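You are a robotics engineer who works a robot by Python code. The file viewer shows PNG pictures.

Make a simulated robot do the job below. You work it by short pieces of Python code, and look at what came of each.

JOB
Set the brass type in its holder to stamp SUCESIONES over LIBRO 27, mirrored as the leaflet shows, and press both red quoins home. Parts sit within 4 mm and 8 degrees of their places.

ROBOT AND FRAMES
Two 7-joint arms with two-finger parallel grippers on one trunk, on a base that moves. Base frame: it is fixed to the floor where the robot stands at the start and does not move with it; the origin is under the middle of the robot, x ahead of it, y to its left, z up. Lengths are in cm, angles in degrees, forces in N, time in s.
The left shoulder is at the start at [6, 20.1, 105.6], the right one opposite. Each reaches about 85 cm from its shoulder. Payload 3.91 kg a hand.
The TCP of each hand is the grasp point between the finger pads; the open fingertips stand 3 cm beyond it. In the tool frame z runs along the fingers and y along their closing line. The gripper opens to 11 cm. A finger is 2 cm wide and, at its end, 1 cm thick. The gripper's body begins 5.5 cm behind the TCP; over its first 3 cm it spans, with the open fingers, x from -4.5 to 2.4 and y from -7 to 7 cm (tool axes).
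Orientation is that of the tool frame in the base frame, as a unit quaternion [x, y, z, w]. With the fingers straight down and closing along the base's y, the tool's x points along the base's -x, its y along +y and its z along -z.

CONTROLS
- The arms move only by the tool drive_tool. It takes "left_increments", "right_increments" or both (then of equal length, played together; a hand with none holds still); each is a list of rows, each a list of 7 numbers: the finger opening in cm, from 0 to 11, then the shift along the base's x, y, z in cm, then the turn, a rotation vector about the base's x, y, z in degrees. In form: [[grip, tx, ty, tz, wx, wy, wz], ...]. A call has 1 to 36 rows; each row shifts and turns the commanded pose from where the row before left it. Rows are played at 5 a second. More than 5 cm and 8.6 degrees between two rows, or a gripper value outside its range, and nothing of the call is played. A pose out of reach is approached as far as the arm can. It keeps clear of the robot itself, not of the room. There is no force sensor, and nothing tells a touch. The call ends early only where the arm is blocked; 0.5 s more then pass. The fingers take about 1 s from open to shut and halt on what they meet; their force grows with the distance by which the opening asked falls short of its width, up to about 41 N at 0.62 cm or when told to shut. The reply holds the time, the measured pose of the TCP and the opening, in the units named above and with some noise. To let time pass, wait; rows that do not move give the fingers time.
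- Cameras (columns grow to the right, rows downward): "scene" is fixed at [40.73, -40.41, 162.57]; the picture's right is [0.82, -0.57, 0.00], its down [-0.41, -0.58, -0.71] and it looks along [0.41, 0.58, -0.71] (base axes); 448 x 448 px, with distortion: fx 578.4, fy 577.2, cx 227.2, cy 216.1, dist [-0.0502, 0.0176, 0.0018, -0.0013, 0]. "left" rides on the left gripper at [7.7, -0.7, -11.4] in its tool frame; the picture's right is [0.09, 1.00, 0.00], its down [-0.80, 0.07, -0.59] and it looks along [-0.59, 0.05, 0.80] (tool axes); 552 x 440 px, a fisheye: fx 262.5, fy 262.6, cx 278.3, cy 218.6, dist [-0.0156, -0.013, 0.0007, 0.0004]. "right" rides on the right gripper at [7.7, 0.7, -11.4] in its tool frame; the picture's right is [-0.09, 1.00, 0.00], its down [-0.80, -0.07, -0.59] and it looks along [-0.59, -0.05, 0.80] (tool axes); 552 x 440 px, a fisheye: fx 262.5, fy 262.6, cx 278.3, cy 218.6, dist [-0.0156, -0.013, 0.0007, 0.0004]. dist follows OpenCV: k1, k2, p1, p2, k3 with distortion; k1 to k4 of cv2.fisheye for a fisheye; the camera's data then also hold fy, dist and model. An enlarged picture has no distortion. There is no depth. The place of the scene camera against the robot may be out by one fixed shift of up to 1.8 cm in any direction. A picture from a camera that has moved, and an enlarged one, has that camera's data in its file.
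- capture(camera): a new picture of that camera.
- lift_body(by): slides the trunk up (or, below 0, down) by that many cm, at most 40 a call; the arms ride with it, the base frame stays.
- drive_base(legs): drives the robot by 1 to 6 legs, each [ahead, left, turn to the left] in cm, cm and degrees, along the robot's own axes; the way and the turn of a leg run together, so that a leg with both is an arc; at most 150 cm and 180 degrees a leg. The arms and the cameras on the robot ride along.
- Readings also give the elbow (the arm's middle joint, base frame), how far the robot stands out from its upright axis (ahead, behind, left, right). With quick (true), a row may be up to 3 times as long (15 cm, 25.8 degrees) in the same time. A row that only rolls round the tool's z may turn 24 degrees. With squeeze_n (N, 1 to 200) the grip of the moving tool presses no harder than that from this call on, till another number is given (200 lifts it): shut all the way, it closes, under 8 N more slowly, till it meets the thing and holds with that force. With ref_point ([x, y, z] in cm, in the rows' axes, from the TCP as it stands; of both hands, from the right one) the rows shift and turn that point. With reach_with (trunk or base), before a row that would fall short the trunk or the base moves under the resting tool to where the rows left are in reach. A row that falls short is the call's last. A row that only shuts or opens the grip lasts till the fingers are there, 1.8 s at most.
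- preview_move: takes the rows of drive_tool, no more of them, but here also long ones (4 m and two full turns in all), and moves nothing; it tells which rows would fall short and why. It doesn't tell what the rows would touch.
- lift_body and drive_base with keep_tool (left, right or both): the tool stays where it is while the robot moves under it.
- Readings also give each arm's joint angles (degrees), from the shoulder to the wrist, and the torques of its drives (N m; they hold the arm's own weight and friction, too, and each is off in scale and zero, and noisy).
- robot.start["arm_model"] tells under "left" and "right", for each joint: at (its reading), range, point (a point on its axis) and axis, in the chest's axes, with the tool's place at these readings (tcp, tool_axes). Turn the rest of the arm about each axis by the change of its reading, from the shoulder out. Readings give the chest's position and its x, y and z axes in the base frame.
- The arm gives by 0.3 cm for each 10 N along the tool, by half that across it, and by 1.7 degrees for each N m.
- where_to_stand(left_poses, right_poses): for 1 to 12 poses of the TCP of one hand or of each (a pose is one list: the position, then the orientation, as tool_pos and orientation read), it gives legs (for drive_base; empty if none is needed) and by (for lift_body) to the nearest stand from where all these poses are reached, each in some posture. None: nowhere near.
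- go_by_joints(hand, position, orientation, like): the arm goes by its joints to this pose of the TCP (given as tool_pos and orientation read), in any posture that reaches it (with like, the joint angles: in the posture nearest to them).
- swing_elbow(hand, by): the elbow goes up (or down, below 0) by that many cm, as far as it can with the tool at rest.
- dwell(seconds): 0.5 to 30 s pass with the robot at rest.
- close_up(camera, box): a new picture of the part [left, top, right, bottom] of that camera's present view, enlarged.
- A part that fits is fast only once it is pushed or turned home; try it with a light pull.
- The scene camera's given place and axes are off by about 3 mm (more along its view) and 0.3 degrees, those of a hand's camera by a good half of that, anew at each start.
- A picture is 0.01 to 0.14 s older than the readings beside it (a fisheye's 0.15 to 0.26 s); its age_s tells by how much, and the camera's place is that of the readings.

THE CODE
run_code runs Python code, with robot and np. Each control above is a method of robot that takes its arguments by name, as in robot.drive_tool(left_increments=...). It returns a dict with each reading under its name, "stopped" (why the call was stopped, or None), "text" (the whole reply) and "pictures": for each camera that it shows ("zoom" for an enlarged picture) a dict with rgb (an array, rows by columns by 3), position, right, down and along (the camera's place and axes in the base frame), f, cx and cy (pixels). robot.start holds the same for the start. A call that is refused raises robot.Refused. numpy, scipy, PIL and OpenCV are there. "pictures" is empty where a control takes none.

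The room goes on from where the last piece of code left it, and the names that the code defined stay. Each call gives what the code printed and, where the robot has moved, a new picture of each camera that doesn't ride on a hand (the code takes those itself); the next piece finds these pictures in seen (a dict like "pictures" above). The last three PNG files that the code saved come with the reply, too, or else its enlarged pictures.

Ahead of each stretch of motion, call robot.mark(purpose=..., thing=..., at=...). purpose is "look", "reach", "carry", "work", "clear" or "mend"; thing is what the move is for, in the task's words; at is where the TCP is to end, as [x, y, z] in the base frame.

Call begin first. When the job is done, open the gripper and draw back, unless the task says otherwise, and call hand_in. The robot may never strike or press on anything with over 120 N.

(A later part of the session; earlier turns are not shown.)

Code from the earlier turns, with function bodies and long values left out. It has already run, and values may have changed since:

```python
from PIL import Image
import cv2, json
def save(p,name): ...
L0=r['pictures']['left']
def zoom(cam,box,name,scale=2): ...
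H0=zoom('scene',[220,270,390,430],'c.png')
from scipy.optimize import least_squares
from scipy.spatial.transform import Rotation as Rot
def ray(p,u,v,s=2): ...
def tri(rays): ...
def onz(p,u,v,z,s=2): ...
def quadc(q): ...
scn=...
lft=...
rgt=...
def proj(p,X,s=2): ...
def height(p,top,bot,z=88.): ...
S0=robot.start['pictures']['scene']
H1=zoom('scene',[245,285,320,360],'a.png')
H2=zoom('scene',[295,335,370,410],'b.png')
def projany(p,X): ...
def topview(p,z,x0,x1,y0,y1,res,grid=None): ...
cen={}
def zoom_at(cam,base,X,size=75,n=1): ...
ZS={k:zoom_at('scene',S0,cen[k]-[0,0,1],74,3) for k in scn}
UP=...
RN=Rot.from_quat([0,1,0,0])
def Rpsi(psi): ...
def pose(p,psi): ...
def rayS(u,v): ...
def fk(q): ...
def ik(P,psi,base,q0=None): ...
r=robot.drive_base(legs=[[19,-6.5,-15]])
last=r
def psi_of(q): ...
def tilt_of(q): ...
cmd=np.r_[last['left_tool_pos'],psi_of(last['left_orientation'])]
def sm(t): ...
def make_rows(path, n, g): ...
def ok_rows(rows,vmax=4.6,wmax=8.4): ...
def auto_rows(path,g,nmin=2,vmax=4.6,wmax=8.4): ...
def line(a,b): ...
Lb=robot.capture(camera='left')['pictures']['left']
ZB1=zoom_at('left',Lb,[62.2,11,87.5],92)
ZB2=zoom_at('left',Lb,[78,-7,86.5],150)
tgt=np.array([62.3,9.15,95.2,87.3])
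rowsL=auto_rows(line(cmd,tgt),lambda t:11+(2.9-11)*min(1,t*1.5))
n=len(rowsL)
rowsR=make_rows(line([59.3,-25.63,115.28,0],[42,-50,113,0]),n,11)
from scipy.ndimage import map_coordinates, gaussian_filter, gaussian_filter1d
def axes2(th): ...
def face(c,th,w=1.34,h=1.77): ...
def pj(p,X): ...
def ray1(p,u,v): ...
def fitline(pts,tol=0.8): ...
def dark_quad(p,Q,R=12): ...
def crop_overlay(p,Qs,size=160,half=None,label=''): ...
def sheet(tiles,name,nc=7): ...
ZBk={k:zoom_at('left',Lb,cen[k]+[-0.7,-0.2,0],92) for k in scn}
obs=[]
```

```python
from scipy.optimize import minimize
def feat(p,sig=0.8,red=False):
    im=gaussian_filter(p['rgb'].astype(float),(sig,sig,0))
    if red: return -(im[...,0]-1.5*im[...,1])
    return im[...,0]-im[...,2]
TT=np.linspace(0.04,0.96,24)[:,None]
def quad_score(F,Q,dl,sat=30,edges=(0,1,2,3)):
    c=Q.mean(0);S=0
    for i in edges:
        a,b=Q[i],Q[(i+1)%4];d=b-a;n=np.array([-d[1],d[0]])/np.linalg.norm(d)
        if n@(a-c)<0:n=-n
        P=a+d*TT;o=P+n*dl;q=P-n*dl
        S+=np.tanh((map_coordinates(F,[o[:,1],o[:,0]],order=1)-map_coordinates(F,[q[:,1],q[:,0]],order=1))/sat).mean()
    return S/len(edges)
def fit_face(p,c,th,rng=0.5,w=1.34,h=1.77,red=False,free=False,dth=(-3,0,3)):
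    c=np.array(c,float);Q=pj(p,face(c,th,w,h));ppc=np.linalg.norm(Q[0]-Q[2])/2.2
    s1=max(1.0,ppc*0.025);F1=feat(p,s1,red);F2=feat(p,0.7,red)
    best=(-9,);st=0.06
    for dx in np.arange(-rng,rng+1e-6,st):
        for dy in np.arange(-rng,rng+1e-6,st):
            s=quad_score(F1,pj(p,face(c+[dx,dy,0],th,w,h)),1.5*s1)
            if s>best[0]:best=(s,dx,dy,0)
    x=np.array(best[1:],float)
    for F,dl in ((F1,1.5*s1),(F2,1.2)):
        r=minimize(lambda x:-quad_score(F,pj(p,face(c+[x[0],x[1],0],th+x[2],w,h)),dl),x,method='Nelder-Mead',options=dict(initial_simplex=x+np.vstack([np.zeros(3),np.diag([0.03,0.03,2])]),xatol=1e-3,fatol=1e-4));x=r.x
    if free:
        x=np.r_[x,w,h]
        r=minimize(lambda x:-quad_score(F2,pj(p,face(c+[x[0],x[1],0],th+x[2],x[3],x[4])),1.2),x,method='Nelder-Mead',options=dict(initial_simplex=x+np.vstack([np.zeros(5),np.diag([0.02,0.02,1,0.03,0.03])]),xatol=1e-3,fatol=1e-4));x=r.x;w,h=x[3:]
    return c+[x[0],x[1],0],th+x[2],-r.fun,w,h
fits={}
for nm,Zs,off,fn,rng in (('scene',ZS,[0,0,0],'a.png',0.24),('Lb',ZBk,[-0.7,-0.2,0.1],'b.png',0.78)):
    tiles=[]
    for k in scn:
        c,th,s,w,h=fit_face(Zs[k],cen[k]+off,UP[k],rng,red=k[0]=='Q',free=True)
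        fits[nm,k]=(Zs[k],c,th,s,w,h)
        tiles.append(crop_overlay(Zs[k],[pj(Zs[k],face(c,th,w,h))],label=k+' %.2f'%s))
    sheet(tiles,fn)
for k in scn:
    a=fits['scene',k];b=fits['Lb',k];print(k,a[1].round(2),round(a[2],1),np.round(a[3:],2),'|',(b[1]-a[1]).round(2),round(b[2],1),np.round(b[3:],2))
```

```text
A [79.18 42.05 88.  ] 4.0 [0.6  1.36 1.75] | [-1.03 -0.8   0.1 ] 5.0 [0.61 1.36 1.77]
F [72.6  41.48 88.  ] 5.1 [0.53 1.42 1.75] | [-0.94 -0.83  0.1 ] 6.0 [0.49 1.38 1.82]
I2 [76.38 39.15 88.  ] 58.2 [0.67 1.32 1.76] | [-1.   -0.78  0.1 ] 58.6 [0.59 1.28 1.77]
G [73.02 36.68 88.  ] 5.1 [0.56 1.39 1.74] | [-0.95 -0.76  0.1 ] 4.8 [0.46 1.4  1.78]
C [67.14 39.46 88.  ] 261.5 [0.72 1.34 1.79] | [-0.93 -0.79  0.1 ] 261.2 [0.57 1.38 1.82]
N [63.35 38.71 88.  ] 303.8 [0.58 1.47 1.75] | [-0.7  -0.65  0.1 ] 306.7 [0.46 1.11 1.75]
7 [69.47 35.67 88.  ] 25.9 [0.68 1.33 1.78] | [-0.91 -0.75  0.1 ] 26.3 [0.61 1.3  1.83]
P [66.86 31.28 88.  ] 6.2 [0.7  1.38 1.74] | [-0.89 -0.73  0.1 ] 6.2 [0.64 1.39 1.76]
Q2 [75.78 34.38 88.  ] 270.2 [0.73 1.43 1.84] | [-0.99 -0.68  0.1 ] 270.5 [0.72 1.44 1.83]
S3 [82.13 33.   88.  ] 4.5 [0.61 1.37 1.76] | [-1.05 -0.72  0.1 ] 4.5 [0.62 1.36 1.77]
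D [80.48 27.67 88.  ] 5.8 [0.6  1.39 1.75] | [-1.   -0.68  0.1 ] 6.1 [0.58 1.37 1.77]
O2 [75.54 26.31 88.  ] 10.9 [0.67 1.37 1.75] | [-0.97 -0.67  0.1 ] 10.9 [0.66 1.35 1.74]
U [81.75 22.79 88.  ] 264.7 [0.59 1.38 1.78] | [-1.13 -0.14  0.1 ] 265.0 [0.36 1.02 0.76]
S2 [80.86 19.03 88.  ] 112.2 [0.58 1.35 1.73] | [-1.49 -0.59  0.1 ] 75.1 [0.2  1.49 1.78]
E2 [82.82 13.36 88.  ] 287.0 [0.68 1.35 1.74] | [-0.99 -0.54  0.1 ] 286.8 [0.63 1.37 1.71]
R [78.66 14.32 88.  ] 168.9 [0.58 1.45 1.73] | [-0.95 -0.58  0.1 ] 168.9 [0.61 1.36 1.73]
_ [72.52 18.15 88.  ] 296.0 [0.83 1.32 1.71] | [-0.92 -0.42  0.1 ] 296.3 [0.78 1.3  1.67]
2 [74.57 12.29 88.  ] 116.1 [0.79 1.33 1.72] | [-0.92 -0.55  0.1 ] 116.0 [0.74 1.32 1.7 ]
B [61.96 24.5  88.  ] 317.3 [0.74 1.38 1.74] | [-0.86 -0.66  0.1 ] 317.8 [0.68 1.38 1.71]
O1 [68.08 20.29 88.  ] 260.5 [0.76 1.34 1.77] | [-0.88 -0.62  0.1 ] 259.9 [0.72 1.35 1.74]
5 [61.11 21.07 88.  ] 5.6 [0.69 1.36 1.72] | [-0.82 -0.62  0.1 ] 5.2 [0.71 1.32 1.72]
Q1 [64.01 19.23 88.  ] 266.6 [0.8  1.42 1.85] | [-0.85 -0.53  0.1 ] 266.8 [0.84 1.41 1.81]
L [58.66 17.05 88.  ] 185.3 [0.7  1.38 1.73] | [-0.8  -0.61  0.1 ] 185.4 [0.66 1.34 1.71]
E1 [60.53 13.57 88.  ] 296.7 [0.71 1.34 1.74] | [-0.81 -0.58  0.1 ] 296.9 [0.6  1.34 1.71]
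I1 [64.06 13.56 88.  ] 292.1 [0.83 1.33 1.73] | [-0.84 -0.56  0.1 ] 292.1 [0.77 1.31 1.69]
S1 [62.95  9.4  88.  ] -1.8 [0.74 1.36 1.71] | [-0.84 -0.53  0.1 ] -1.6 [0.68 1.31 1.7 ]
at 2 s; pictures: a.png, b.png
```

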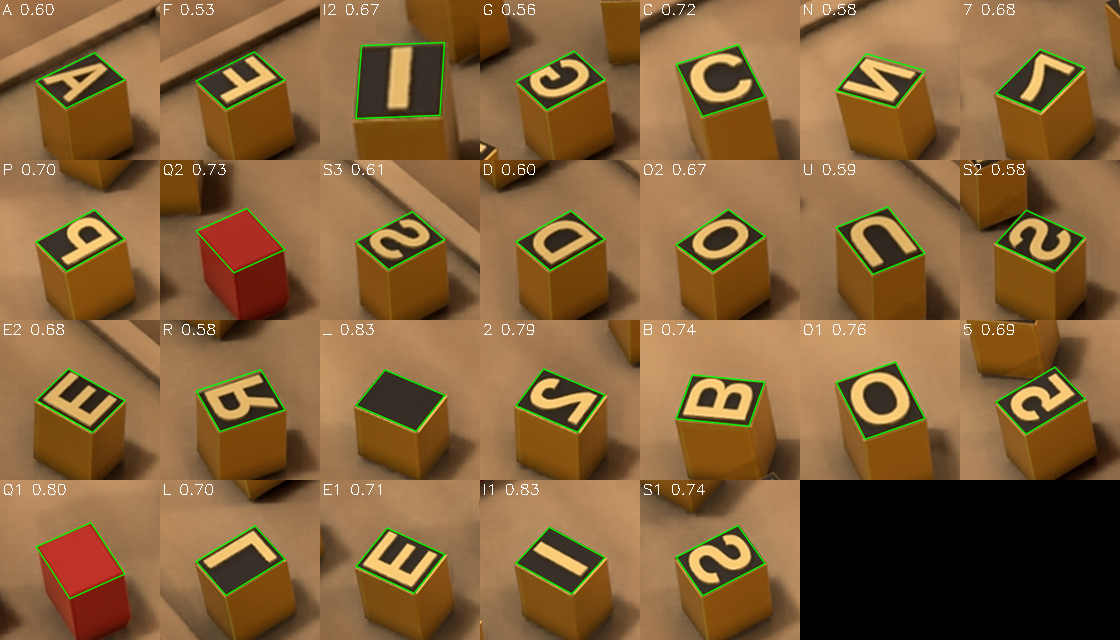

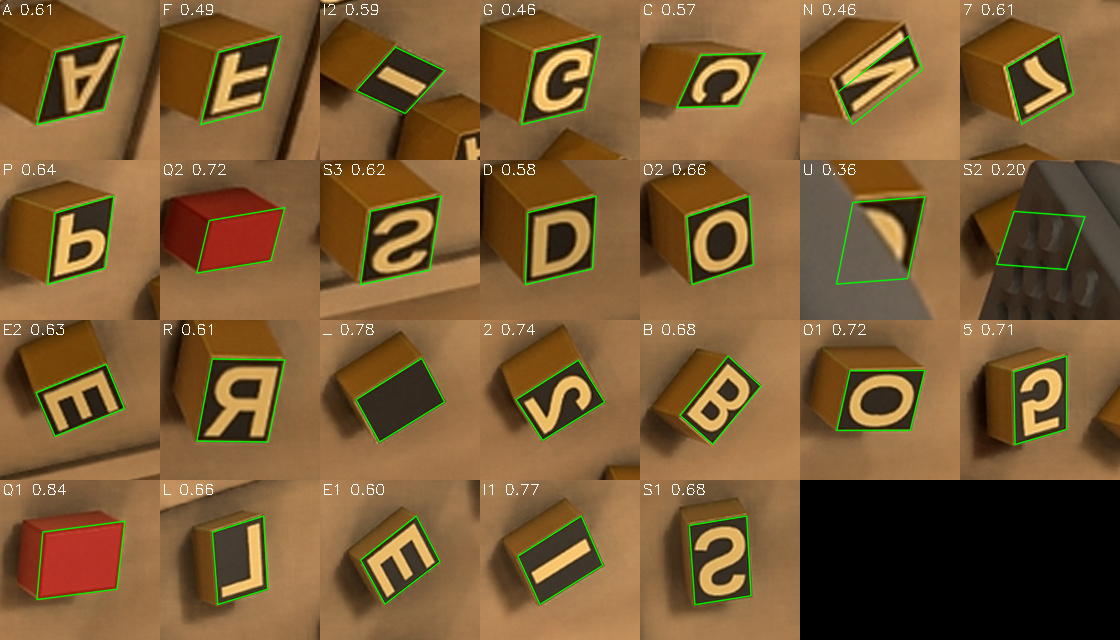

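```python
OBS=[] # dict(view,cam,key,p(camera data),uv,sig)
def camdata(p): return {k:v for k,v in p.items() if k!='rgb'}
def addobs(view,cam,key,p,X,sig_cm=0.02):
    X=np.array(X,float);z=(X-p['position'])@p['along']
    OBS.append(dict(view=view,cam=cam,key=key,p=camdata(p),uv=pj(p,X),sig=sig_cm*p['f']/z))
for k in scn:
    addobs('scene','scene',k,ZS[k],fits['scene',k][1],0.025)
    if k not in('N','U','S2'): addobs('Lb','left',k,ZBk[k],fits['Lb',k][1],0.025)
for k,(p,q) in lft.items():
    c=onz(p,*quadc(q),88.1);c,th,s,w,h=fit_face(p,c,UP[k],0.06,red=k[0]=='Q');addobs('L0','left',k,p,c,0.025)
for k,(p,q) in rgt.items(): addobs('R0','right',k,p,onz(p,*quadc(q),88.1),0.06)
def corr(p,d):
    # d: shift (3) and turn (3, deg) in the camera's own axes
    A=np.array([p['right'],p['down'],p['along']]).T
    U_,_,V_=np.linalg.svd(A);A=U_@V_
    B=A@Rot.from_rotvec(np.radians(d[3:])).as_matrix();q=dict(p)
    q['position']=p['position']+A@d[:3];q['right'],q['down'],q['along']=B.T;return q
PTS={k:fits['scene',k][1]+[-0.9,-0.6,0.1] for k in scn}
def zgroup(k): return 'q' if k[0]=='Q' else 'b' if k=='_' else 'h' if k[0]=='h' else 't'
def BA(verbose=True):
    global CAL,PTS,VW,ZG
    keys=sorted({o['key'] for o in OBS});views=sorted({o['view'] for o in OBS if o['cam']!='scene'});cams=['scene','left','right']
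    gs=sorted({zgroup(k) for k in keys})
    x0=np.r_[np.zeros(18+6*len(views)),[np.mean([PTS[k][2] for k in keys if zgroup(k)==g]) for g in gs],np.ravel([PTS[k][:2] for k in keys])]
    def unpack(x):
        C={c:x[6*i:6*i+6] for i,c in enumerate(cams)};V={v:x[18+6*i:24+6*i] for i,v in enumerate(views)};o=18+6*len(views)
        Z=dict(zip(gs,x[o:o+len(gs)]));o+=len(gs)
        return C,V,Z,{k:np.r_[x[o+2*i:o+2*i+2],Z[zgroup(k)]] for i,k in enumerate(keys)}
    def f(x):
        C,V,Z,P=unpack(x);r=[];cache={}
        for o in OBS:
            if o['view'] not in cache: cache[o['view']]=corr(o['p'],C[o['cam']]+V.get(o['view'],0))
            q=dict(cache[o['view']]);q.update(f=o['p']['f'],cx=o['p']['cx'],cy=o['p']['cy'])
            r.extend((pj(q,P[o['key']])-o['uv'])/o['sig'])
        r.extend(C['scene']/[1,1,1,.3,.3,.3])
        for c in('left','right'): r.extend(C[c]/[.17,.17,.25,.17,.17,.17])
        for v in views: r.extend(V[v]/[.04,.04,.04,.1,.1,.1])
        return np.array(r)
    s=least_squares(f,x0,loss='soft_l1',f_scale=2);CAL,VW,ZG,P=unpack(s.x);PTS.update(P)
    if verbose:
        sd=np.sqrt(np.diag(np.linalg.inv(s.jac.T@s.jac)))
        print('rms',np.sqrt(np.mean(s.fun[:2*len(OBS)]**2)).round(2),ZG,'sd z',sd[18+6*len(views):][:len(gs)].round(3))
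        for i,c in enumerate(cams):print(c,CAL[c].round(3),sd[6*i:6*i+6].round(3))
        for v in views[-8:]:print(v,VW[v].round(3))
BA()
print({k:v.round(2).tolist() for k,v in PTS.items()})
```

```text
rms 0.43 {'b': np.float64(87.54838534375335), 'q': np.float64(87.70827758143515), 't': np.float64(87.91463422178924)} sd z [0.303 0.293 0.29 ]
scene [-0.155  0.514 -0.656  0.021 -0.111 -0.092] [0.236 0.223 0.327 0.102 0.125 0.119]
left [ 0.01   0.153 -0.129  0.017  0.099  0.057] [0.145 0.161 0.21  0.125 0.109 0.117]
right [-0.002 -0.166  0.119  0.086 -0.057  0.017] [0.138 0.164 0.219 0.162 0.15  0.143]
L0 [-0.005 -0.003  0.009  0.036 -0.038  0.039]
Lb [ 0.006  0.011 -0.012 -0.03   0.075 -0.019]
R0 [-0.    -0.008  0.003  0.029 -0.019  0.006]
{'A': [78.49, 41.85, 87.91], 'F': [71.9, 41.23, 87.91], 'I2': [75.68, 38.92, 87.91], 'G': [72.32, 36.43, 87.91], 'C': [66.41, 39.21, 87.91], 'N': [62.57, 38.43, 87.91], '7': [68.77, 35.41, 87.91], 'P': [66.16, 30.98, 87.91], 'Q2': [75.18, 34.33, 87.71], 'S3': [81.46, 32.76, 87.91], 'D': [79.82, 27.4, 87.91], 'O2': [74.87, 26.02, 87.91], 'U': [81.11, 22.51, 87.91], 'S2': [80.22, 18.74, 87.91], 'E2': [82.19, 13.07, 87.91], 'R': [78.03, 14.0, 87.91], '_': [72.01, 18.13, 87.55], '2': [73.93, 11.97, 87.91], 'B': [61.24, 24.18, 87.91], 'O1': [67.41, 19.98, 87.91], '5': [60.43, 20.75, 87.91], 'Q1': [63.38, 19.05, 87.71], 'L': [57.97, 16.7, 87.91], 'E1': [59.85, 13.2, 87.91], 'I1': [63.38, 13.22, 87.91], 'S1': [62.28, 9.04, 87.91]}
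at 2 s; pictures: none, as the robot has not moved
```

```python
TH={k:fits['scene',k][2] for k in scn}
FO1=robot.close_up(camera='left',box=[135,135,227,227])['pictures']['zoom']
FO2=robot.close_up(camera='left',box=[330,145,422,237])['pictures']['zoom']
stateFO=last
OFF=0.45
def grasp_xy(k): return (PTS[k]+axes2(TH[k])[1]*OFF)[:2]
tgt=np.r_[grasp_xy('S1'),93.2,TH['S1']+90]
rowsL=auto_rows(line(cmd,tgt),lambda t:11+(2.9-11)*min(1,t*1.5))
rowsR=make_rows(line([59.3,-25.63,115.28,0],[42,-50,113,0]),len(rowsL),11)
robot.mark(purpose='reach',thing='brass type S',at=list(map(float,np.r_[tgt[:2],89.9])))
last=robot.drive_tool(left_increments=rowsL,right_increments=rowsR);cmd=tgt.copy()
print(last['text']);print(cmd,psi_of(last['left_orientation']),tilt_of(last['left_orientation']),list(last['pictures']))
Lc=robot.capture(camera='left')['pictures']['left'];save(Lc,'a.png')
def show(p,name,s=2,gain=1.0):
    im=Image.fromarray(np.clip(p['rgb']*gain,0,255).astype(np.uint8));im.resize((im.width*s,im.height*s),Image.LANCZOS).save(name)
Zc=robot.close_up(camera='left',box=[222,115,334,227])['pictures']['zoom'];show(Zc,'b.png')
Image.fromarray(np.hstack([FO1['rgb'],FO2['rgb']])).save('c.png')
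print(camdata(Lc))
```

```text
t: 6.8
left_tool_pos: [62.12, 9.58, 93.22]
left_orientation: [-0.694, 0.72, 0.002, -0.001]
left_finger_gap: 2.92
left_joint angles: [-3.5, 17.2, -16.3, 116.9, -21.6, 44.4, 106.4]
left_joint torques: [-2.69, -7.39, 1.32, -4.67, 0.13, 0.03, -0.1]
left_elbow: [41.28, 16.33, 136.15]
right_tool_pos: [41.96, -50.0, 113.03]
right_orientation: [0.132, 0.991, 0.0, -0.002]
right_finger_gap: 10.98
right_joint angles: [-52.2, -9.2, -50.4, 100.5, -27.2, 86.7, 4.2]
right_joint torques: [-2.42, 3.78, 2.13, -4.7, 0.09, -0.06, 0.0]
right_elbow: [11.25, -44.0, 135.24]
left joints allow a turn about the tool's z of: [320.0, -140.0]
right joints allow a turn about the tool's z of: [170.0, -200.0]
trunk travel left (down, up): [-50.0, 9.0]
robot x, y, heading: [18.01, -9.43, -15.1]
stands out: [43.8, 28.7, 36.8, 42.2]
chest position: [17.93, -9.09, 105.53]
chest axes: [[0.9654, -0.2608, -0.0011], [0.2608, 0.9654, 0.0002], [0.001, -0.0005, 1.0]]
[62.29034809  9.49468952 93.2        88.21525157] 87.89317904915019 [-0.24  0.09] []
{'position': array([ 62.48,   1.77, 104.57]), 'right': array([-0.9985, -0.0537,  0.0027]), 'down': array([-0.0416,  0.8027,  0.5949]), 'along': array([-0.0341,  0.594 , -0.8038]), 'f': 262.5, 'cx': 278.3, 'cy': 218.6, 'fy': 262.6, 'dist': array([-0.0156, -0.013 ,  0.0007,  0.0004]), 'model': 'fisheye', 'age_s': 0.206}
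at 7 s; pictures: scene, a.png, b.png, c.png
```

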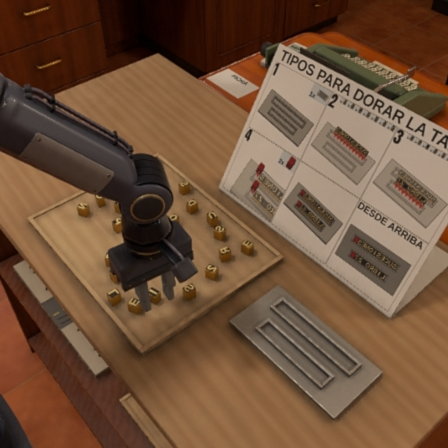

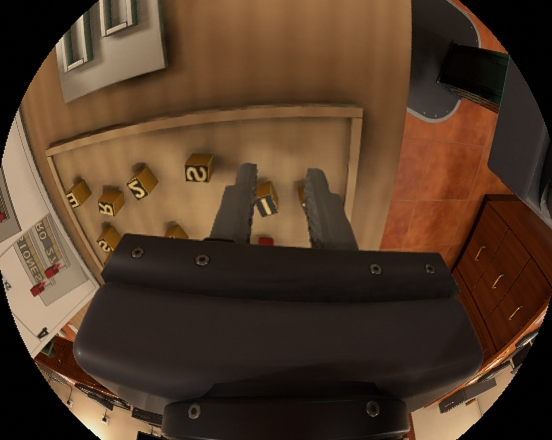

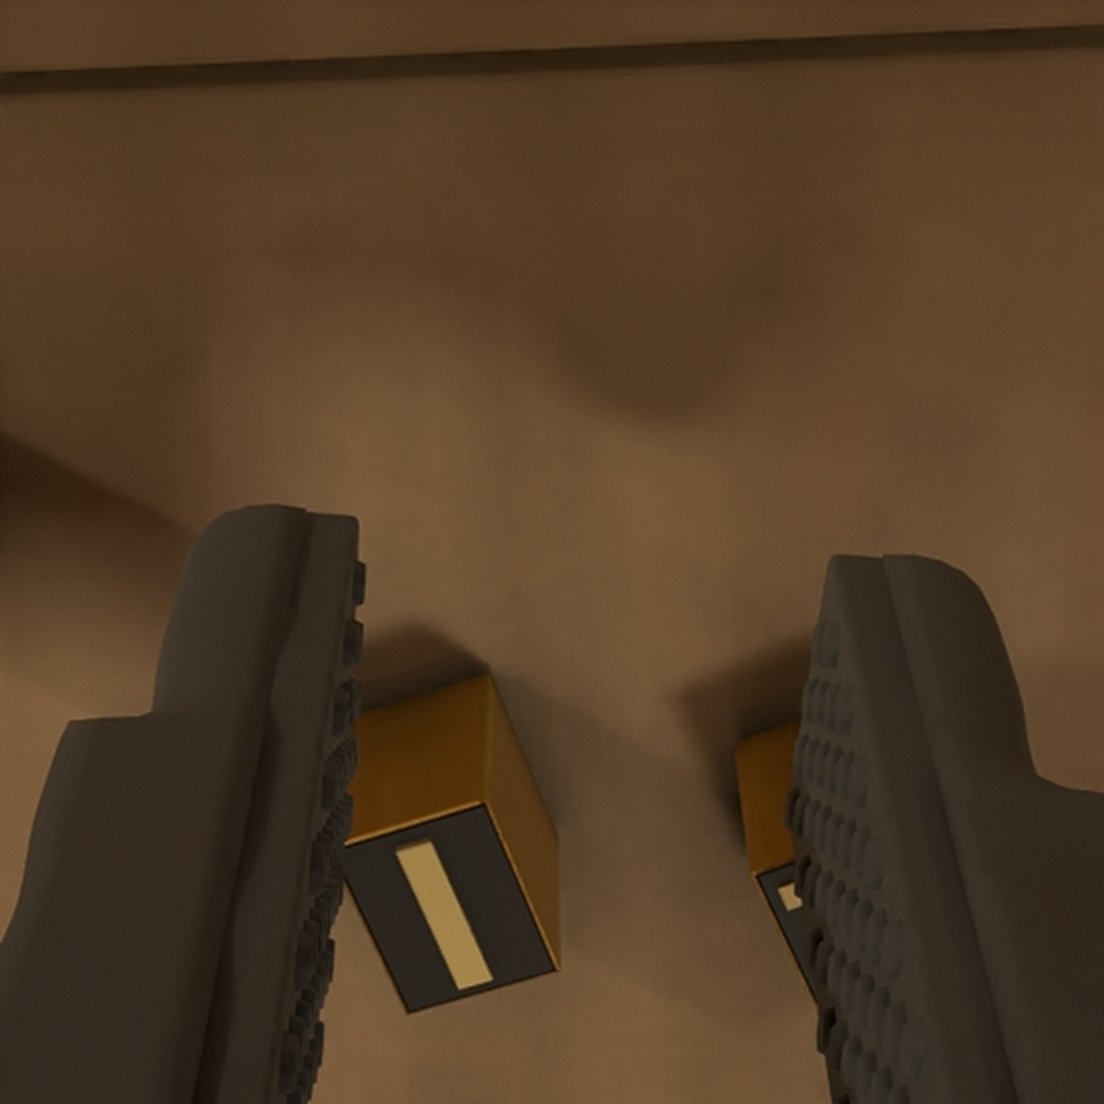

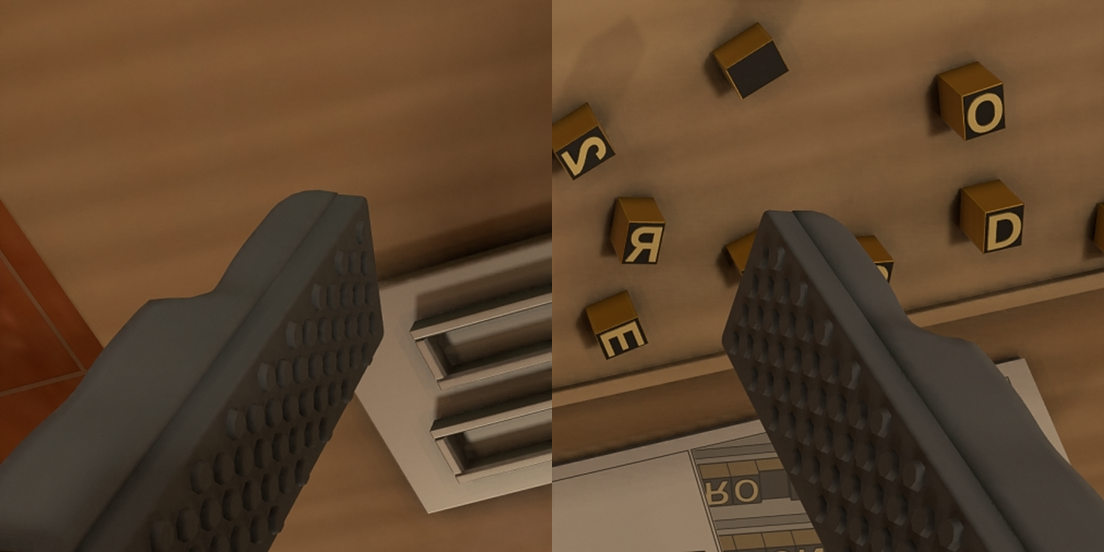

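```python
S1p=robot.capture(camera='scene')['pictures']['scene']
Zs=robot.close_up(camera='scene',box=[115,240,225,350])['pictures']['zoom'];show(Zs,'a.png')
Zl=robot.close_up(camera='left',box=[153,120,245,212])['pictures']['zoom'];show(Zl,'b.png')
d=np.abs(S1p['rgb'].astype(float)-S0['rgb']).sum(2);Image.fromarray(np.clip(d*2,0,255).astype(np.uint8)).resize((896,896)).save('c.png')
def toolframe(p,st):
    # camera data in tool axes (nominal mount)
    q=dict(p);q['position']=np.array([7.7,-0.7,-11.4])
    R=Rot.from_quat(st['left_orientation']).as_matrix()
    for k in('right','down','along'):q[k]=R.T@p[k]
    return q
q=toolframe(Lc,last);print(q['right'],q['down'],q['along'])
def ony(p,u,v,y,s=1):
    o,d=ray(p,u,v,s);return o+d*(y-o[1])/d[1]
a=toolframe(FO1,stateFO);b=toolframe(FO2,stateFO)
print(ony(a,366,197,-5.5),ony(a,384,333,-5.5),ony(b,764-552,211,5.5),ony(b,722-552,343,5.5))
z=toolframe(Zc,last);print(ony(z,357,517,-1.45,2),ony(z,832,556,1.45,2))
```

```text
[0.09037038 0.99585359 0.00142941] [-0.8014219   0.07361728 -0.59352109] [-0.59127034  0.0524813   0.80482193]
[ 0.9515461  -5.5         3.21660906] [-0.99208777 -5.5         3.24059239] [1.27234714 5.5        2.46880834] [-0.57489375  5.5         2.40897591]
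[ 0.57445577 -1.45        4.02568704] [1.72306155 1.45       1.55550778]
at 7 s; pictures: a.png, b.png, c.png
```

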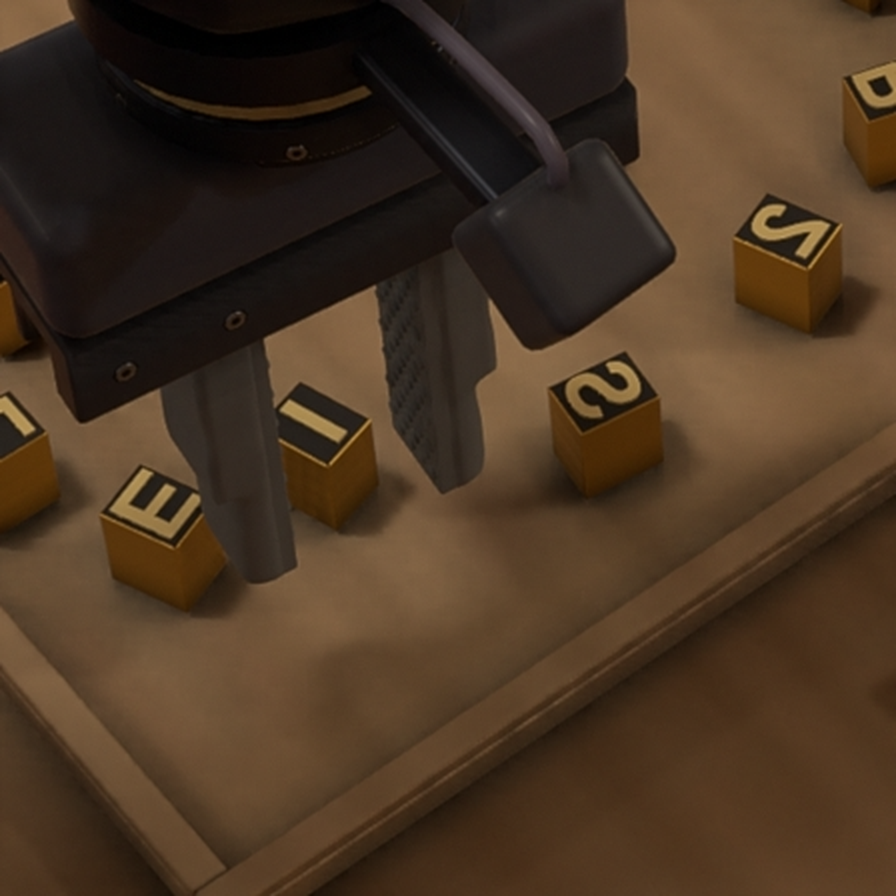

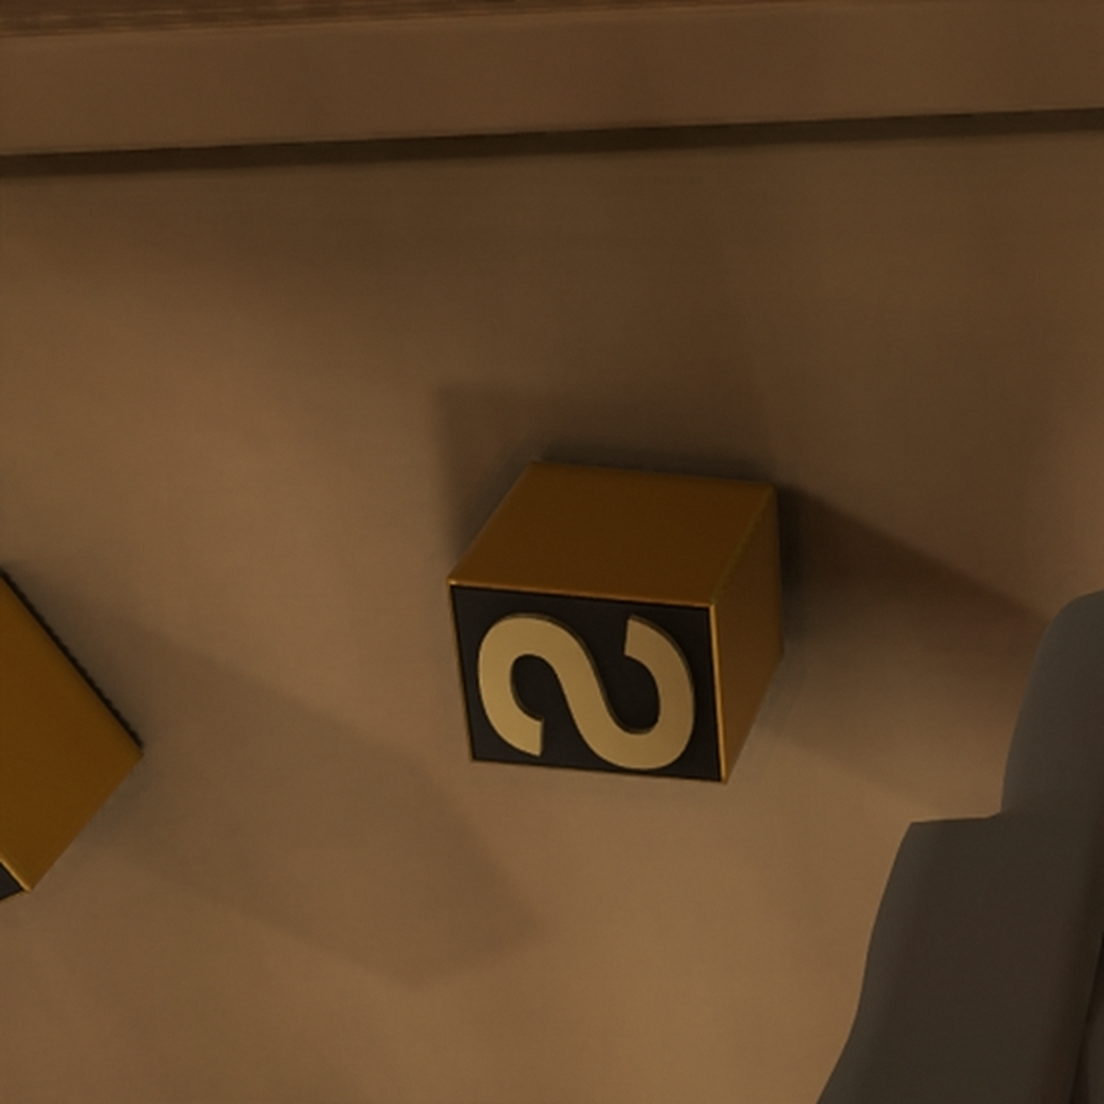

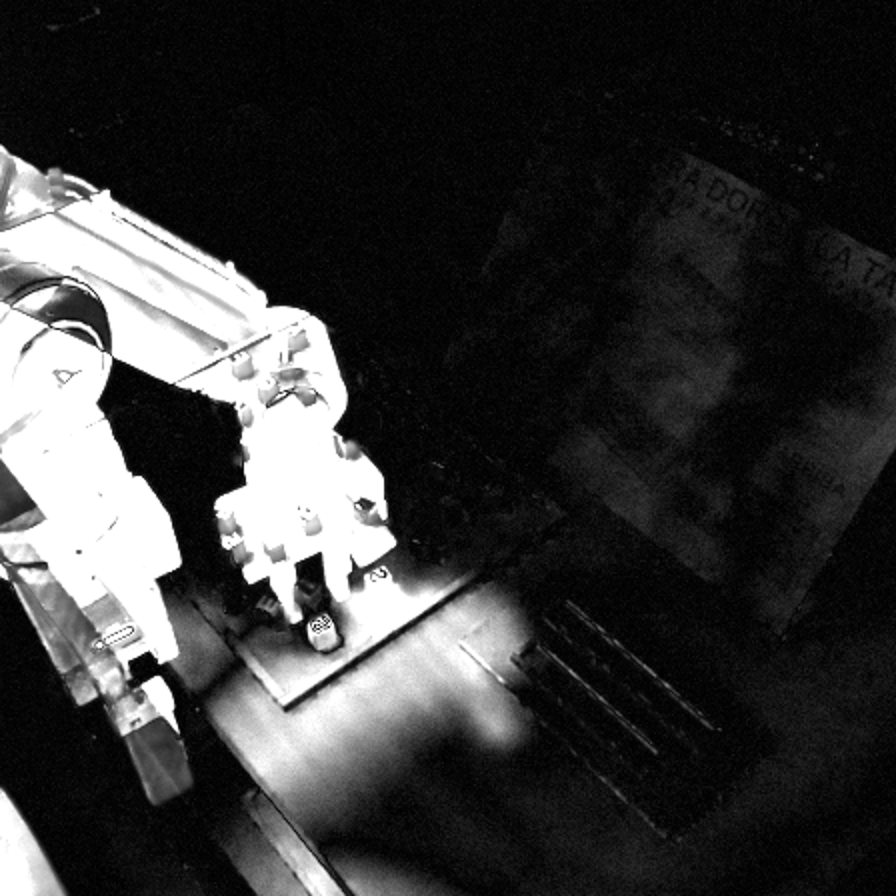

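```python
A_NOM=np.array([[0.0884,0.9961,0.0],[-0.8010,0.0711,-0.5944],[-0.5921,0.0525,0.8042]]).T
U_,_,V_=np.linalg.svd(A_NOM);A_NOM=U_@V_
P_NOM=np.array([7.7,-0.7,-11.4])
def tf(p):
    q=camdata(p);q['position']=P_NOM;q['right'],q['down'],q['along']=A_NOM.T
    if 'rgb' in p:q['rgb']=p['rgb']
    return q
def tool_of(p):
    A=np.array([p['right'],p['down'],p['along']]).T;U_,_,V_=np.linalg.svd(A);R=U_@V_@A_NOM.T
    return p['position']-R@P_NOM,R
FING=[(tf(FO1),(366,197),1,-1,11.03),(tf(FO1),(384,333),-1,-1,11.03),(tf(FO2),(212,211),1,1,11.03),(tf(FO2),(170,343),-1,1,11.03),
      (tf(Zc),(178.5,258),1,-1,2.92),(tf(Zc),(415.5,277.5),1,1,2.92)]
def BA(verbose=True):
    global CAL,PTS,VW,ZG,FP
    keys=sorted({o['key'] for o in OBS});views=sorted({o['view'] for o in OBS if o['cam']!='scene'});cams=['scene','left','right']
    gs=sorted({zgroup(k) for k in keys})
    x0=np.r_[np.zeros(18+6*len(views)),[np.mean([PTS[k][2] for k in keys if zgroup(k)==g]) for g in gs],np.ravel([PTS[k][:2] for k in keys]),0.95,0.05,3.0]
    def unpack(x):
        C={c:x[6*i:6*i+6] for i,c in enumerate(cams)};V={v:x[18+6*i:24+6*i] for i,v in enumerate(views)};o=18+6*len(views)
        Z=dict(zip(gs,x[o:o+len(gs)]));o+=len(gs)
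        return C,V,Z,{k:np.r_[x[o+2*i:o+2*i+2],Z[zgroup(k)]] for i,k in enumerate(keys)}
    def f(x):
        C,V,Z,P=unpack(x);r=[];cache={}
        for o in OBS:
            if o['view'] not in cache: cache[o['view']]=corr(o['p'],C[o['cam']]+V.get(o['view'],0))
            q=dict(cache[o['view']]);q.update(f=o['p']['f'],cx=o['p']['cx'],cy=o['p']['cy'])
            r.extend((pj(q,P[o['key']])-o['uv'])/o['sig'])
        r.extend(C['scene']/[1,1,1,.3,.3,.3])
        for c in('left','right'): r.extend(C[c]/[.17,.17,.25,.17,.17,.17])
        for v in views: r.extend(V[v]/[.04,.04,.04,.1,.1,.1])
        hw,e,tz=x[-3:]
        for p,uv,sx,sy,g in FING: r.extend((pj(corr(p,C['left']),np.array([sx*hw,sy*(g/2+e),tz]))-uv)/2.5)
        r.extend([(hw-.97)/.1,(e-.05)/.1,(tz-3)/.08])
        return np.array(r)
    s=least_squares(f,x0,loss='soft_l1',f_scale=2);CAL,VW,ZG,P=unpack(s.x);PTS.update(P);FP=s.x[-3:]
    if verbose:
        sd=np.sqrt(np.diag(np.linalg.inv(s.jac.T@s.jac)))
        print('rms',np.sqrt(np.mean(s.fun[:2*len(OBS)]**2)).round(2),{k:round(float(v),3) for k,v in ZG.items()},'sd z',sd[18+6*len(views):][:len(gs)].round(3),'finger',FP.round(3),s.fun[-15:-3].round(1))
        for i,c in enumerate(cams[:2]):print(c,CAL[c].round(3),sd[6*i:6*i+6].round(3))
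        for v in views[-8:]:print(v,VW[v].round(3))
def cal(p,cam): return corr(p,CAL[cam])
def see(cam,base,view,k,rng=0.42,add=True,size=None,key=None):
    z=zoom_at(cam,cal(base,cam),PTS[k],size or (92 if cam=='left' else 74));zc=cal(z,cam)
    c,th,s,w,h=fit_face(zc,PTS[k],TH[k],rng,red=k[0]=='Q',w=1.33 if k[0]!='Q' else 1.41,h=1.72 if k[0]!='Q' else 1.82)
    if add:
        d=(c-zc['position'])@zc['along'];OBS.append(dict(view=view,cam=cam,key=key or k,p=camdata(z),uv=pj(zc,c),sig=0.02*z['f']/d))
    return c,th,s,crop_overlay(zc,[pj(zc,face(c,th,w,h))],label=k+' %.2f'%s)
for o in OBS:
    if o['key']=='S1':o['key']='S1old'
PTS['S1old']=PTS['S1'].copy()
PTS['S1']=onz(cal(Zs,'scene'),604,388,87.9);TH['S1']=0
tiles=[]
c,th,s,t=see('scene',S1p,'scene','S1');print(c,th,s);tiles.append(t);PTS['S1']=c;TH['S1']=th
for k in ('S1','I1','2','R'):
    c,th,s,t=see('left',Lc,'Lc',k);print(k,c.round(2),(c-PTS[k]).round(2),round(th,1),round(TH[k],1),s);tiles.append(t)
sheet(tiles,'a.png',5);BA();print(PTS['S1'],tool_of(Lc)[0])
```

```text
[68.56481566 10.57785693 87.9       ] -2.799904149149982 0.7265837698262831
S1 [68.34 10.45 87.9 ] [-0.22 -0.13  0.  ] -3.5 -2.8 0.3175581910560135
I1 [63.48 13.45 87.91] [0.1  0.23 0.  ] 292.1 292.1 0.32967547641430855
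2 [73.4  11.87 87.91] [-0.53 -0.1   0.  ] 116.3 116.1 0.7691859475626184
R [77.64 14.44 87.91] [-0.39  0.44  0.  ] 168.4 168.9 0.273329545862451
rms 2.16 {'b': 87.248, 'q': 87.412, 't': 87.623} sd z [0.194 0.181 0.176] finger [0.979 0.122 2.991] [ 0.  -0.3 -0.3  0.6 -0.6  0.2 -1.4 -0.4 -0.9  0.2  0.4  0.3]
scene [ 0.092  0.756 -0.877  0.088 -0.224 -0.112] [0.179 0.185 0.279 0.099 0.115 0.111]
left [-0.152  0.098 -0.157  0.1   -0.009  0.017] [0.039 0.056 0.107 0.116 0.119 0.097]
L0 [ 0.031 -0.011 -0.005  0.068  0.288  0.031]
Lb [ 0.069  0.015  0.061 -0.096  0.284 -0.007]
Lc [ 0.033 -0.03  -0.163  0.133 -0.107  0.022]
R0 [-0.004 -0.011  0.002  0.041 -0.02  -0.011]
[68.67620143 10.4739344  87.62331375] [62.01691349  9.49545102 93.17513461]
at 7 s; pictures: a.png
```

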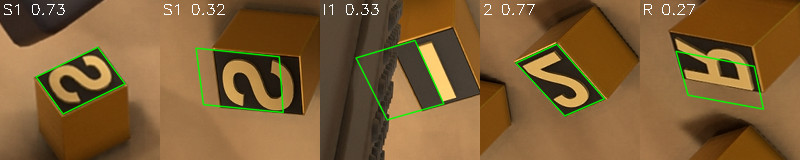

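```python
OBS[:]=[o for o in OBS if o['view']!='Lc'];BA()
tiles=[]
for k in ('S1','I1','2','R'):
    c,th,s,t=see('left',Lc,'Lc',k,0.9);print(k,c.round(2),(c-PTS[k]).round(2),round(th,1),round(TH[k],1),s);tiles.append(t)
sheet(tiles,'a.png',5);BA();print(PTS['S1'])
print(tool_of(L0)[0],robot.start['left_tool_pos'],tool_of(Lb)[0],stateFO['left_tool_pos'])
for i in range(3): print(robot.capture(camera='left')['pictures']['left']['position'])
# the hand's true place from the scene camera: fingertip corners
zs=cal(Zs,'scene');P,R=tool_of(Lc);P=np.array(last['left_tool_pos'])
im=cv2.resize(Zs['rgb'],None,fx=2,fy=2,interpolation=cv2.INTER_CUBIC)
for sx in(1,-1):
  for y in(-1.5,1.5,-2.5,2.5):
    u=(pj(zs,P+R@np.array([sx*1,y,3]))+.5)*2-.5;cv2.circle(im,tuple(int(a) for a in u),2,(0,255,0),-1)
Image.fromarray(im).save('b.png')
```

```text
rms 0.42 {'b': 87.562, 'q': 87.721, 't': 87.927} sd z [0.235 0.222 0.218] finger [0.969 0.092 2.977] [ 0.1 -0.3 -0.3  0.4  0.1  0.  -0.7 -0.7  0.1  0.2  0.3  0.2]
scene [-0.14   0.689 -0.539  0.009 -0.116 -0.08 ] [0.185 0.177 0.301 0.102 0.117 0.11 ]
left [-0.185  0.075 -0.047  0.037  0.055  0.05 ] [0.034 0.058 0.107 0.124 0.102 0.095]
L0 [-0.006 -0.001  0.01   0.026 -0.041  0.048]
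Lb [ 0.011  0.01  -0.015 -0.024  0.107 -0.012]
R0 [-0.005 -0.01   0.004  0.033 -0.037  0.   ]
S1 [68.13 10.38 87.93] [-0.32  0.02  0.  ] -2.8 -2.8 0.7313909666624673
I1 [62.91 13.03 87.93] [-0.37  0.03  0.  ] 292.3 292.1 0.7047932353854984
2 [73.53 11.79 87.93] [-0.27  0.04  0.  ] 116.3 116.1 0.8074620045342087
R [77.64 13.82 87.93] [-0.24  0.04  0.  ] 169.1 168.9 0.42672085208243893
rms 0.43 {'b': 87.847, 'q': 88.006, 't': 88.213} sd z [0.146 0.128 0.121] finger [0.969 0.099 2.979] [ 0.4 -0.3  0.   0.4  0.3  0.1 -0.4 -0.6  0.2  0.2  0.7  0.2]
scene [-0.272  0.655 -0.15  -0.065 -0.195 -0.015] [0.166 0.173 0.226 0.093 0.109 0.104]
left [-0.182  0.114 -0.065  0.169  0.017  0.045] [0.033 0.056 0.098 0.113 0.098 0.093]
L0 [-0.023  0.001  0.013  0.011 -0.168  0.059]
Lb [-0.011 -0.014 -0.049  0.095  0.067 -0.062]
Lc [-0.041  0.019  0.022 -0.045 -0.036  0.011]
R0 [-0.004 -0.011  0.004  0.041 -0.034 -0.002]
[68.10414587 10.27134531 88.21285716]
[ 37.96407654  23.36066778 119.50218518] [37.96, 23.33, 119.47] [ 60.77177011   3.61655114 119.39962618] [60.74, 3.58, 119.48]
[ 62.48   1.77 104.57]
[ 62.48   1.77 104.57]
[ 62.48   1.77 104.57]
at 7 s; pictures: a.png, b.png
```

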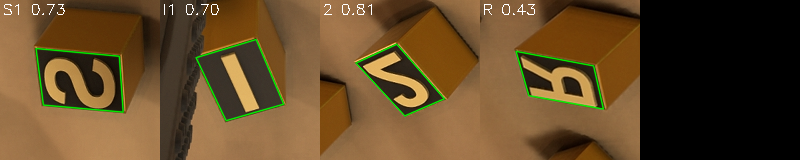

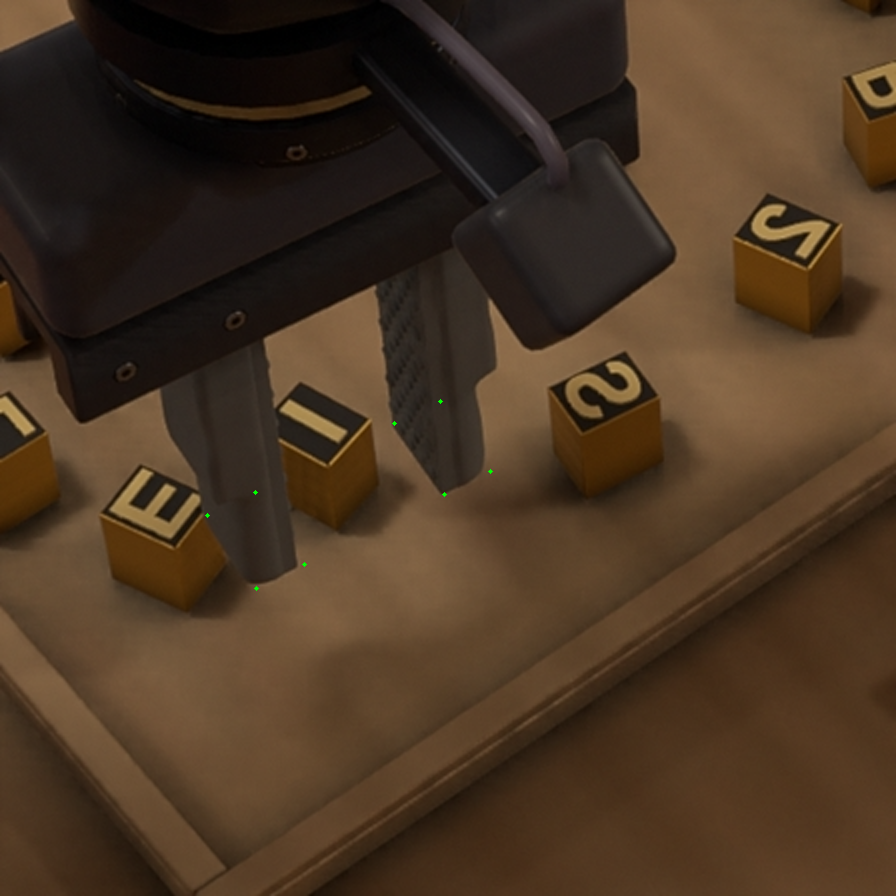

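```python
zl=corr(Zl,CAL['left']+VW['Lc'])
pts=[((447,578),(1,-1,0)),((716,600),(-1,-1,0)),((727,782),(-1,1,0)),((469,761),(1,1,0)),((532,461),(1,-1,1)),((777,485),(-1,-1,1)),((784,652),(-1,1,1))]
def f(x):
    up,lf=axes2(x[2]);c=np.array([x[0],x[1],ZG['t']])
    return np.ravel([proj(zl,c+up*a*x[4]/2+lf*b*x[3]/2-[0,0,d*x[5]])[0]-uv for uv,(a,b,d) in pts])
s=least_squares(f,[68,10,-3,1.35,1.8,2.1]);print(s.x.round(3),s.fun.round(1))
# holder: top outer corners of the two frames, plate corners
h1,h2,h0=cal(H1,'scene'),cal(H2,'scene'),cal(H0,'scene');zb=corr(ZB2,CAL['left']+VW['Lb'])
C={'far_nl':((h1,301,249),(zb,849,531)),'far_fl':((h1,448,137),(zb,873,610)),'far_nr':((h2,648,477),(zb,329,667)),'far_fr':((h2,800,341),(zb,369,739)),
'near_nl':((h1,125,507),(zb,753,404)),'near_fl':((h1,280,384),(zb,781,489)),'near_nr':((h2,314,625),(zb,302,529)),'near_fr':((h2,471,483),(zb,344,609)),
'pl_nl':((h0,52,293),(zb,876,294)),'pl_fl':((h0,303,104),(zb,971,619)),'pl_fr':((h0,853,564),(zb,328,782))}
HC={}
for k,v in C.items():
    x,e=tri([ray(*a) for a in v]);HC[k]=x;print(k,x.round(2),np.round(e,3))
```

```text
[68.082 10.253 -2.774  1.38   1.792  2.077] [-0.7 -0.4 -1.   2.2  0.2 -0.1  1.4 -1.5 -0.5 -0.4 -0.5 -1.2  1.2  1.4]
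far_nl [77.35  0.74 86.8 ] [0.002 0.002]
far_fl [80.07  1.   86.91] [0.02 0.02]
far_nr [ 79.13 -15.69  86.91] [0.004 0.004]
far_fr [ 81.98 -15.41  86.9 ] [0.018 0.018]
near_nl [72.95 -1.18 86.78] [0.011 0.011]
near_fl [75.65 -0.92 86.94] [0.051 0.051]
near_nr [ 74.47 -14.82  86.87] [0.004 0.004]
near_fr [ 77.25 -14.53  86.94] [0.026 0.026]
pl_nl [70.82  2.63 85.77] [0.011 0.011]
pl_fl [81.45  3.81 86.  ] [0.002 0.002]
pl_fr [ 84.04 -17.8   85.82] [0.04 0.04]
at 7 s; pictures: none, as the robot has not moved
```

```python
def seg_rows(segs,g):
    # segs: (start row, rows, delta[4]); overlapping smooth steps
    N=int(np.ceil(max(a+n for a,n,d in segs)-1e-9))
    P=np.array([sum(np.array(d,float)*sm(np.clip((i-a)/n,0,1)) for a,n,d in segs) for i in range(N+1)])
    D=np.diff(P,axis=0)
    return [[float(g(i) if callable(g) else g),*map(float,d[:3]),0.,0.,float(d[3])] for i,d in enumerate(D)]
LOG=[]
def meas():
    p=robot.capture(camera='left')['pictures']['left'];P,R=tool_of(p)
    m=np.r_[(P+np.array(last['left_tool_pos']))/2,0];a=(psi_of(last['left_orientation'])-cmd[3]+180)%360-180;b=(psi_of(Rot.from_matrix(R).as_quat())-cmd[3]+180)%360-180
    m[3]=cmd[3]+(a+b)/2;return m,p
def play(rows,**kw):
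    global last,cmd,err,LP
    assert len(rows)<=36
    last=robot.drive_tool(left_increments=rows,**kw)
    a=np.array(rows);cmd=cmd+np.r_[a[:,1:4].sum(0),a[:,6].sum()]
    m,LP=meas();err=m-cmd;LOG.append((last['t'],cmd.copy(),m,last['left_finger_gap'],last['left_joint torques']))
    print('t',last['t'],'rows',len(rows),'stop',last['stopped'],'at',m.round(2),'err',err.round(2),'tilt',tilt_of(last['left_orientation']),'gap',last['left_finger_gap'],'tq',last['left_joint torques'])
    if last['stopped']: print(last['text']);raise RuntimeError('stopped')
m,LP=meas();err=m-cmd;print(err)
ZT=88.21;ZGR=ZT-0.9+3.0;OFF=0.48
PTS['S1'][:2]=[68.09,10.26]
tgt=np.r_[grasp_xy('S1'),ZGR,TH['S1']+90]-err
d=tgt-cmd
rows=seg_rows([(0,4,[d[0],d[1],0,d[3]]),(2.5,4.5,[0,0,d[2],0])],2.9)
robot.mark(purpose='reach',thing='brass type S',at=list(map(float,(tgt+err)[:3])))
play(rows)
Z=robot.close_up(camera='left',box=[232,130,324,222])['pictures']['zoom'];show(Z,'a.png',gain=1.4)
```

```text
[-0.22189134  0.04303599 -0.0024327  -0.264699  ]
t 8.5 rows 7 stop None at [68.12 10.67 90.34 87.5 ] err [-0.21 -0.03  0.03  0.03] tilt [-0.   -0.16] gap 2.92 tq [-3.97, -10.97, 0.93, -4.04, -0.01, -0.1, -0.01]
at 9 s; pictures: scene, a.png
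```

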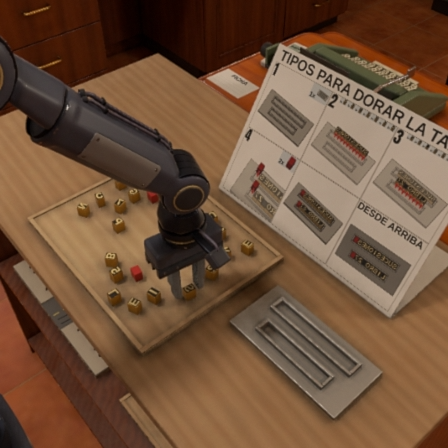

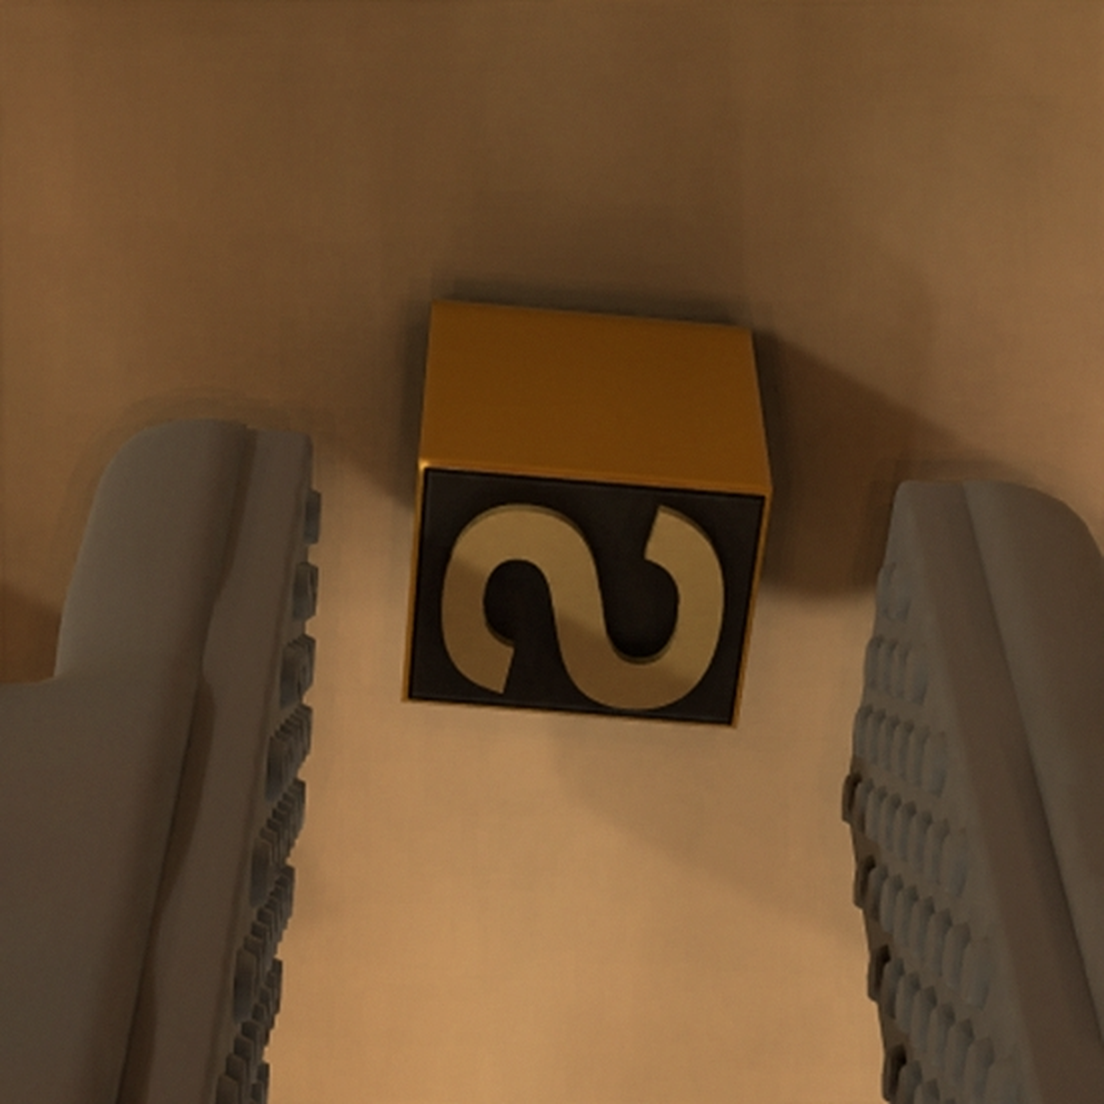

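```python
def tcam(p): return corr(tf(p),CAL['left'])
# block in tool frame: x across (width), y along the closing line (letter height), z down
def tbox(x,w=1.4,h=1.8,H=2.1):
    c=np.array(x[:3]);R=Rot.from_euler('zyx',[x[3],x[4] if len(x)>4 else 0,x[5] if len(x)>5 else 0],degrees=True).as_matrix()
    L=np.array([[w/2,-h/2,0],[w/2,h/2,0],[-w/2,h/2,0],[-w/2,-h/2,0],[w/2,-h/2,H],[w/2,h/2,H],[-w/2,h/2,H],[-w/2,-h/2,H]])
    return c+L@R.T
zt=tcam(Z);uv=np.array([(419,460),(772,493),(738,727),(401,700),(432,300),(751,327)])
s=least_squares(lambda x:(proj(zt,tbox(x[:4],x[4],1.8,x[5])[:6])-uv).ravel(),[.5,0,2.1,0,1.4,2.1]);print(s.x.round(3),s.fun.round(1));xb=s.x
uv2=np.array([(426,467),(764,496),(731,724),(408,697)])
s=least_squares(lambda x:(proj(zt,tbox([x[0],x[1],xb[2],x[2]],x[3],x[4])[:4])-uv2).ravel(),[.5,0,0,1.3,1.7]);print(s.x.round(3),s.fun.round(1))
c,th,sc,t=see('left',LP,'g_S1','S1',0.18);print(c,th,sc,PTS['S1']);BA()
```

```text
[ 0.442 -0.094  2.408  0.341  1.375  2.115] [-0.5  1.1  0.8 -1.2 -0.4  0.3  0.2 -0.3  0.3 -0.8 -0.4  0.8]
[ 0.437 -0.095  0.364  1.329  1.723] [-0.4 -0.2  0.3  0.2 -0.4 -0.2  0.4  0.2]
[68.14518592 10.05309746 88.21285716] -2.825895595682029 0.7372455789224348 [68.09       10.26       88.21285716]
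rms 0.44 {'b': 87.75, 'q': 87.911, 't': 88.119} sd z [0.141 0.121 0.114] finger [0.967 0.092 2.975] [ 0.4 -0.2  0.   0.5  0.4 -0.  -0.2 -0.8  0.4  0.2  0.5  0.1]
scene [-0.243  0.678 -0.233 -0.091 -0.174  0.019] [0.166 0.174 0.211 0.092 0.107 0.103]
left [-0.178  0.124 -0.04   0.207 -0.006  0.074] [0.032 0.056 0.098 0.112 0.096 0.093]
L0 [-0.022 -0.001  0.013  0.018 -0.168  0.066]
Lb [-0.023 -0.012 -0.05   0.08   0.033 -0.078]
Lc [-0.05  -0.025  0.019  0.042 -0.045  0.035]
R0 [-0.005 -0.012  0.004  0.043 -0.042 -0.   ]
g_S1 [ 0.003  0.067  0.008 -0.098  0.005  0.002]
at 9 s; pictures: 170_zoom.png
```

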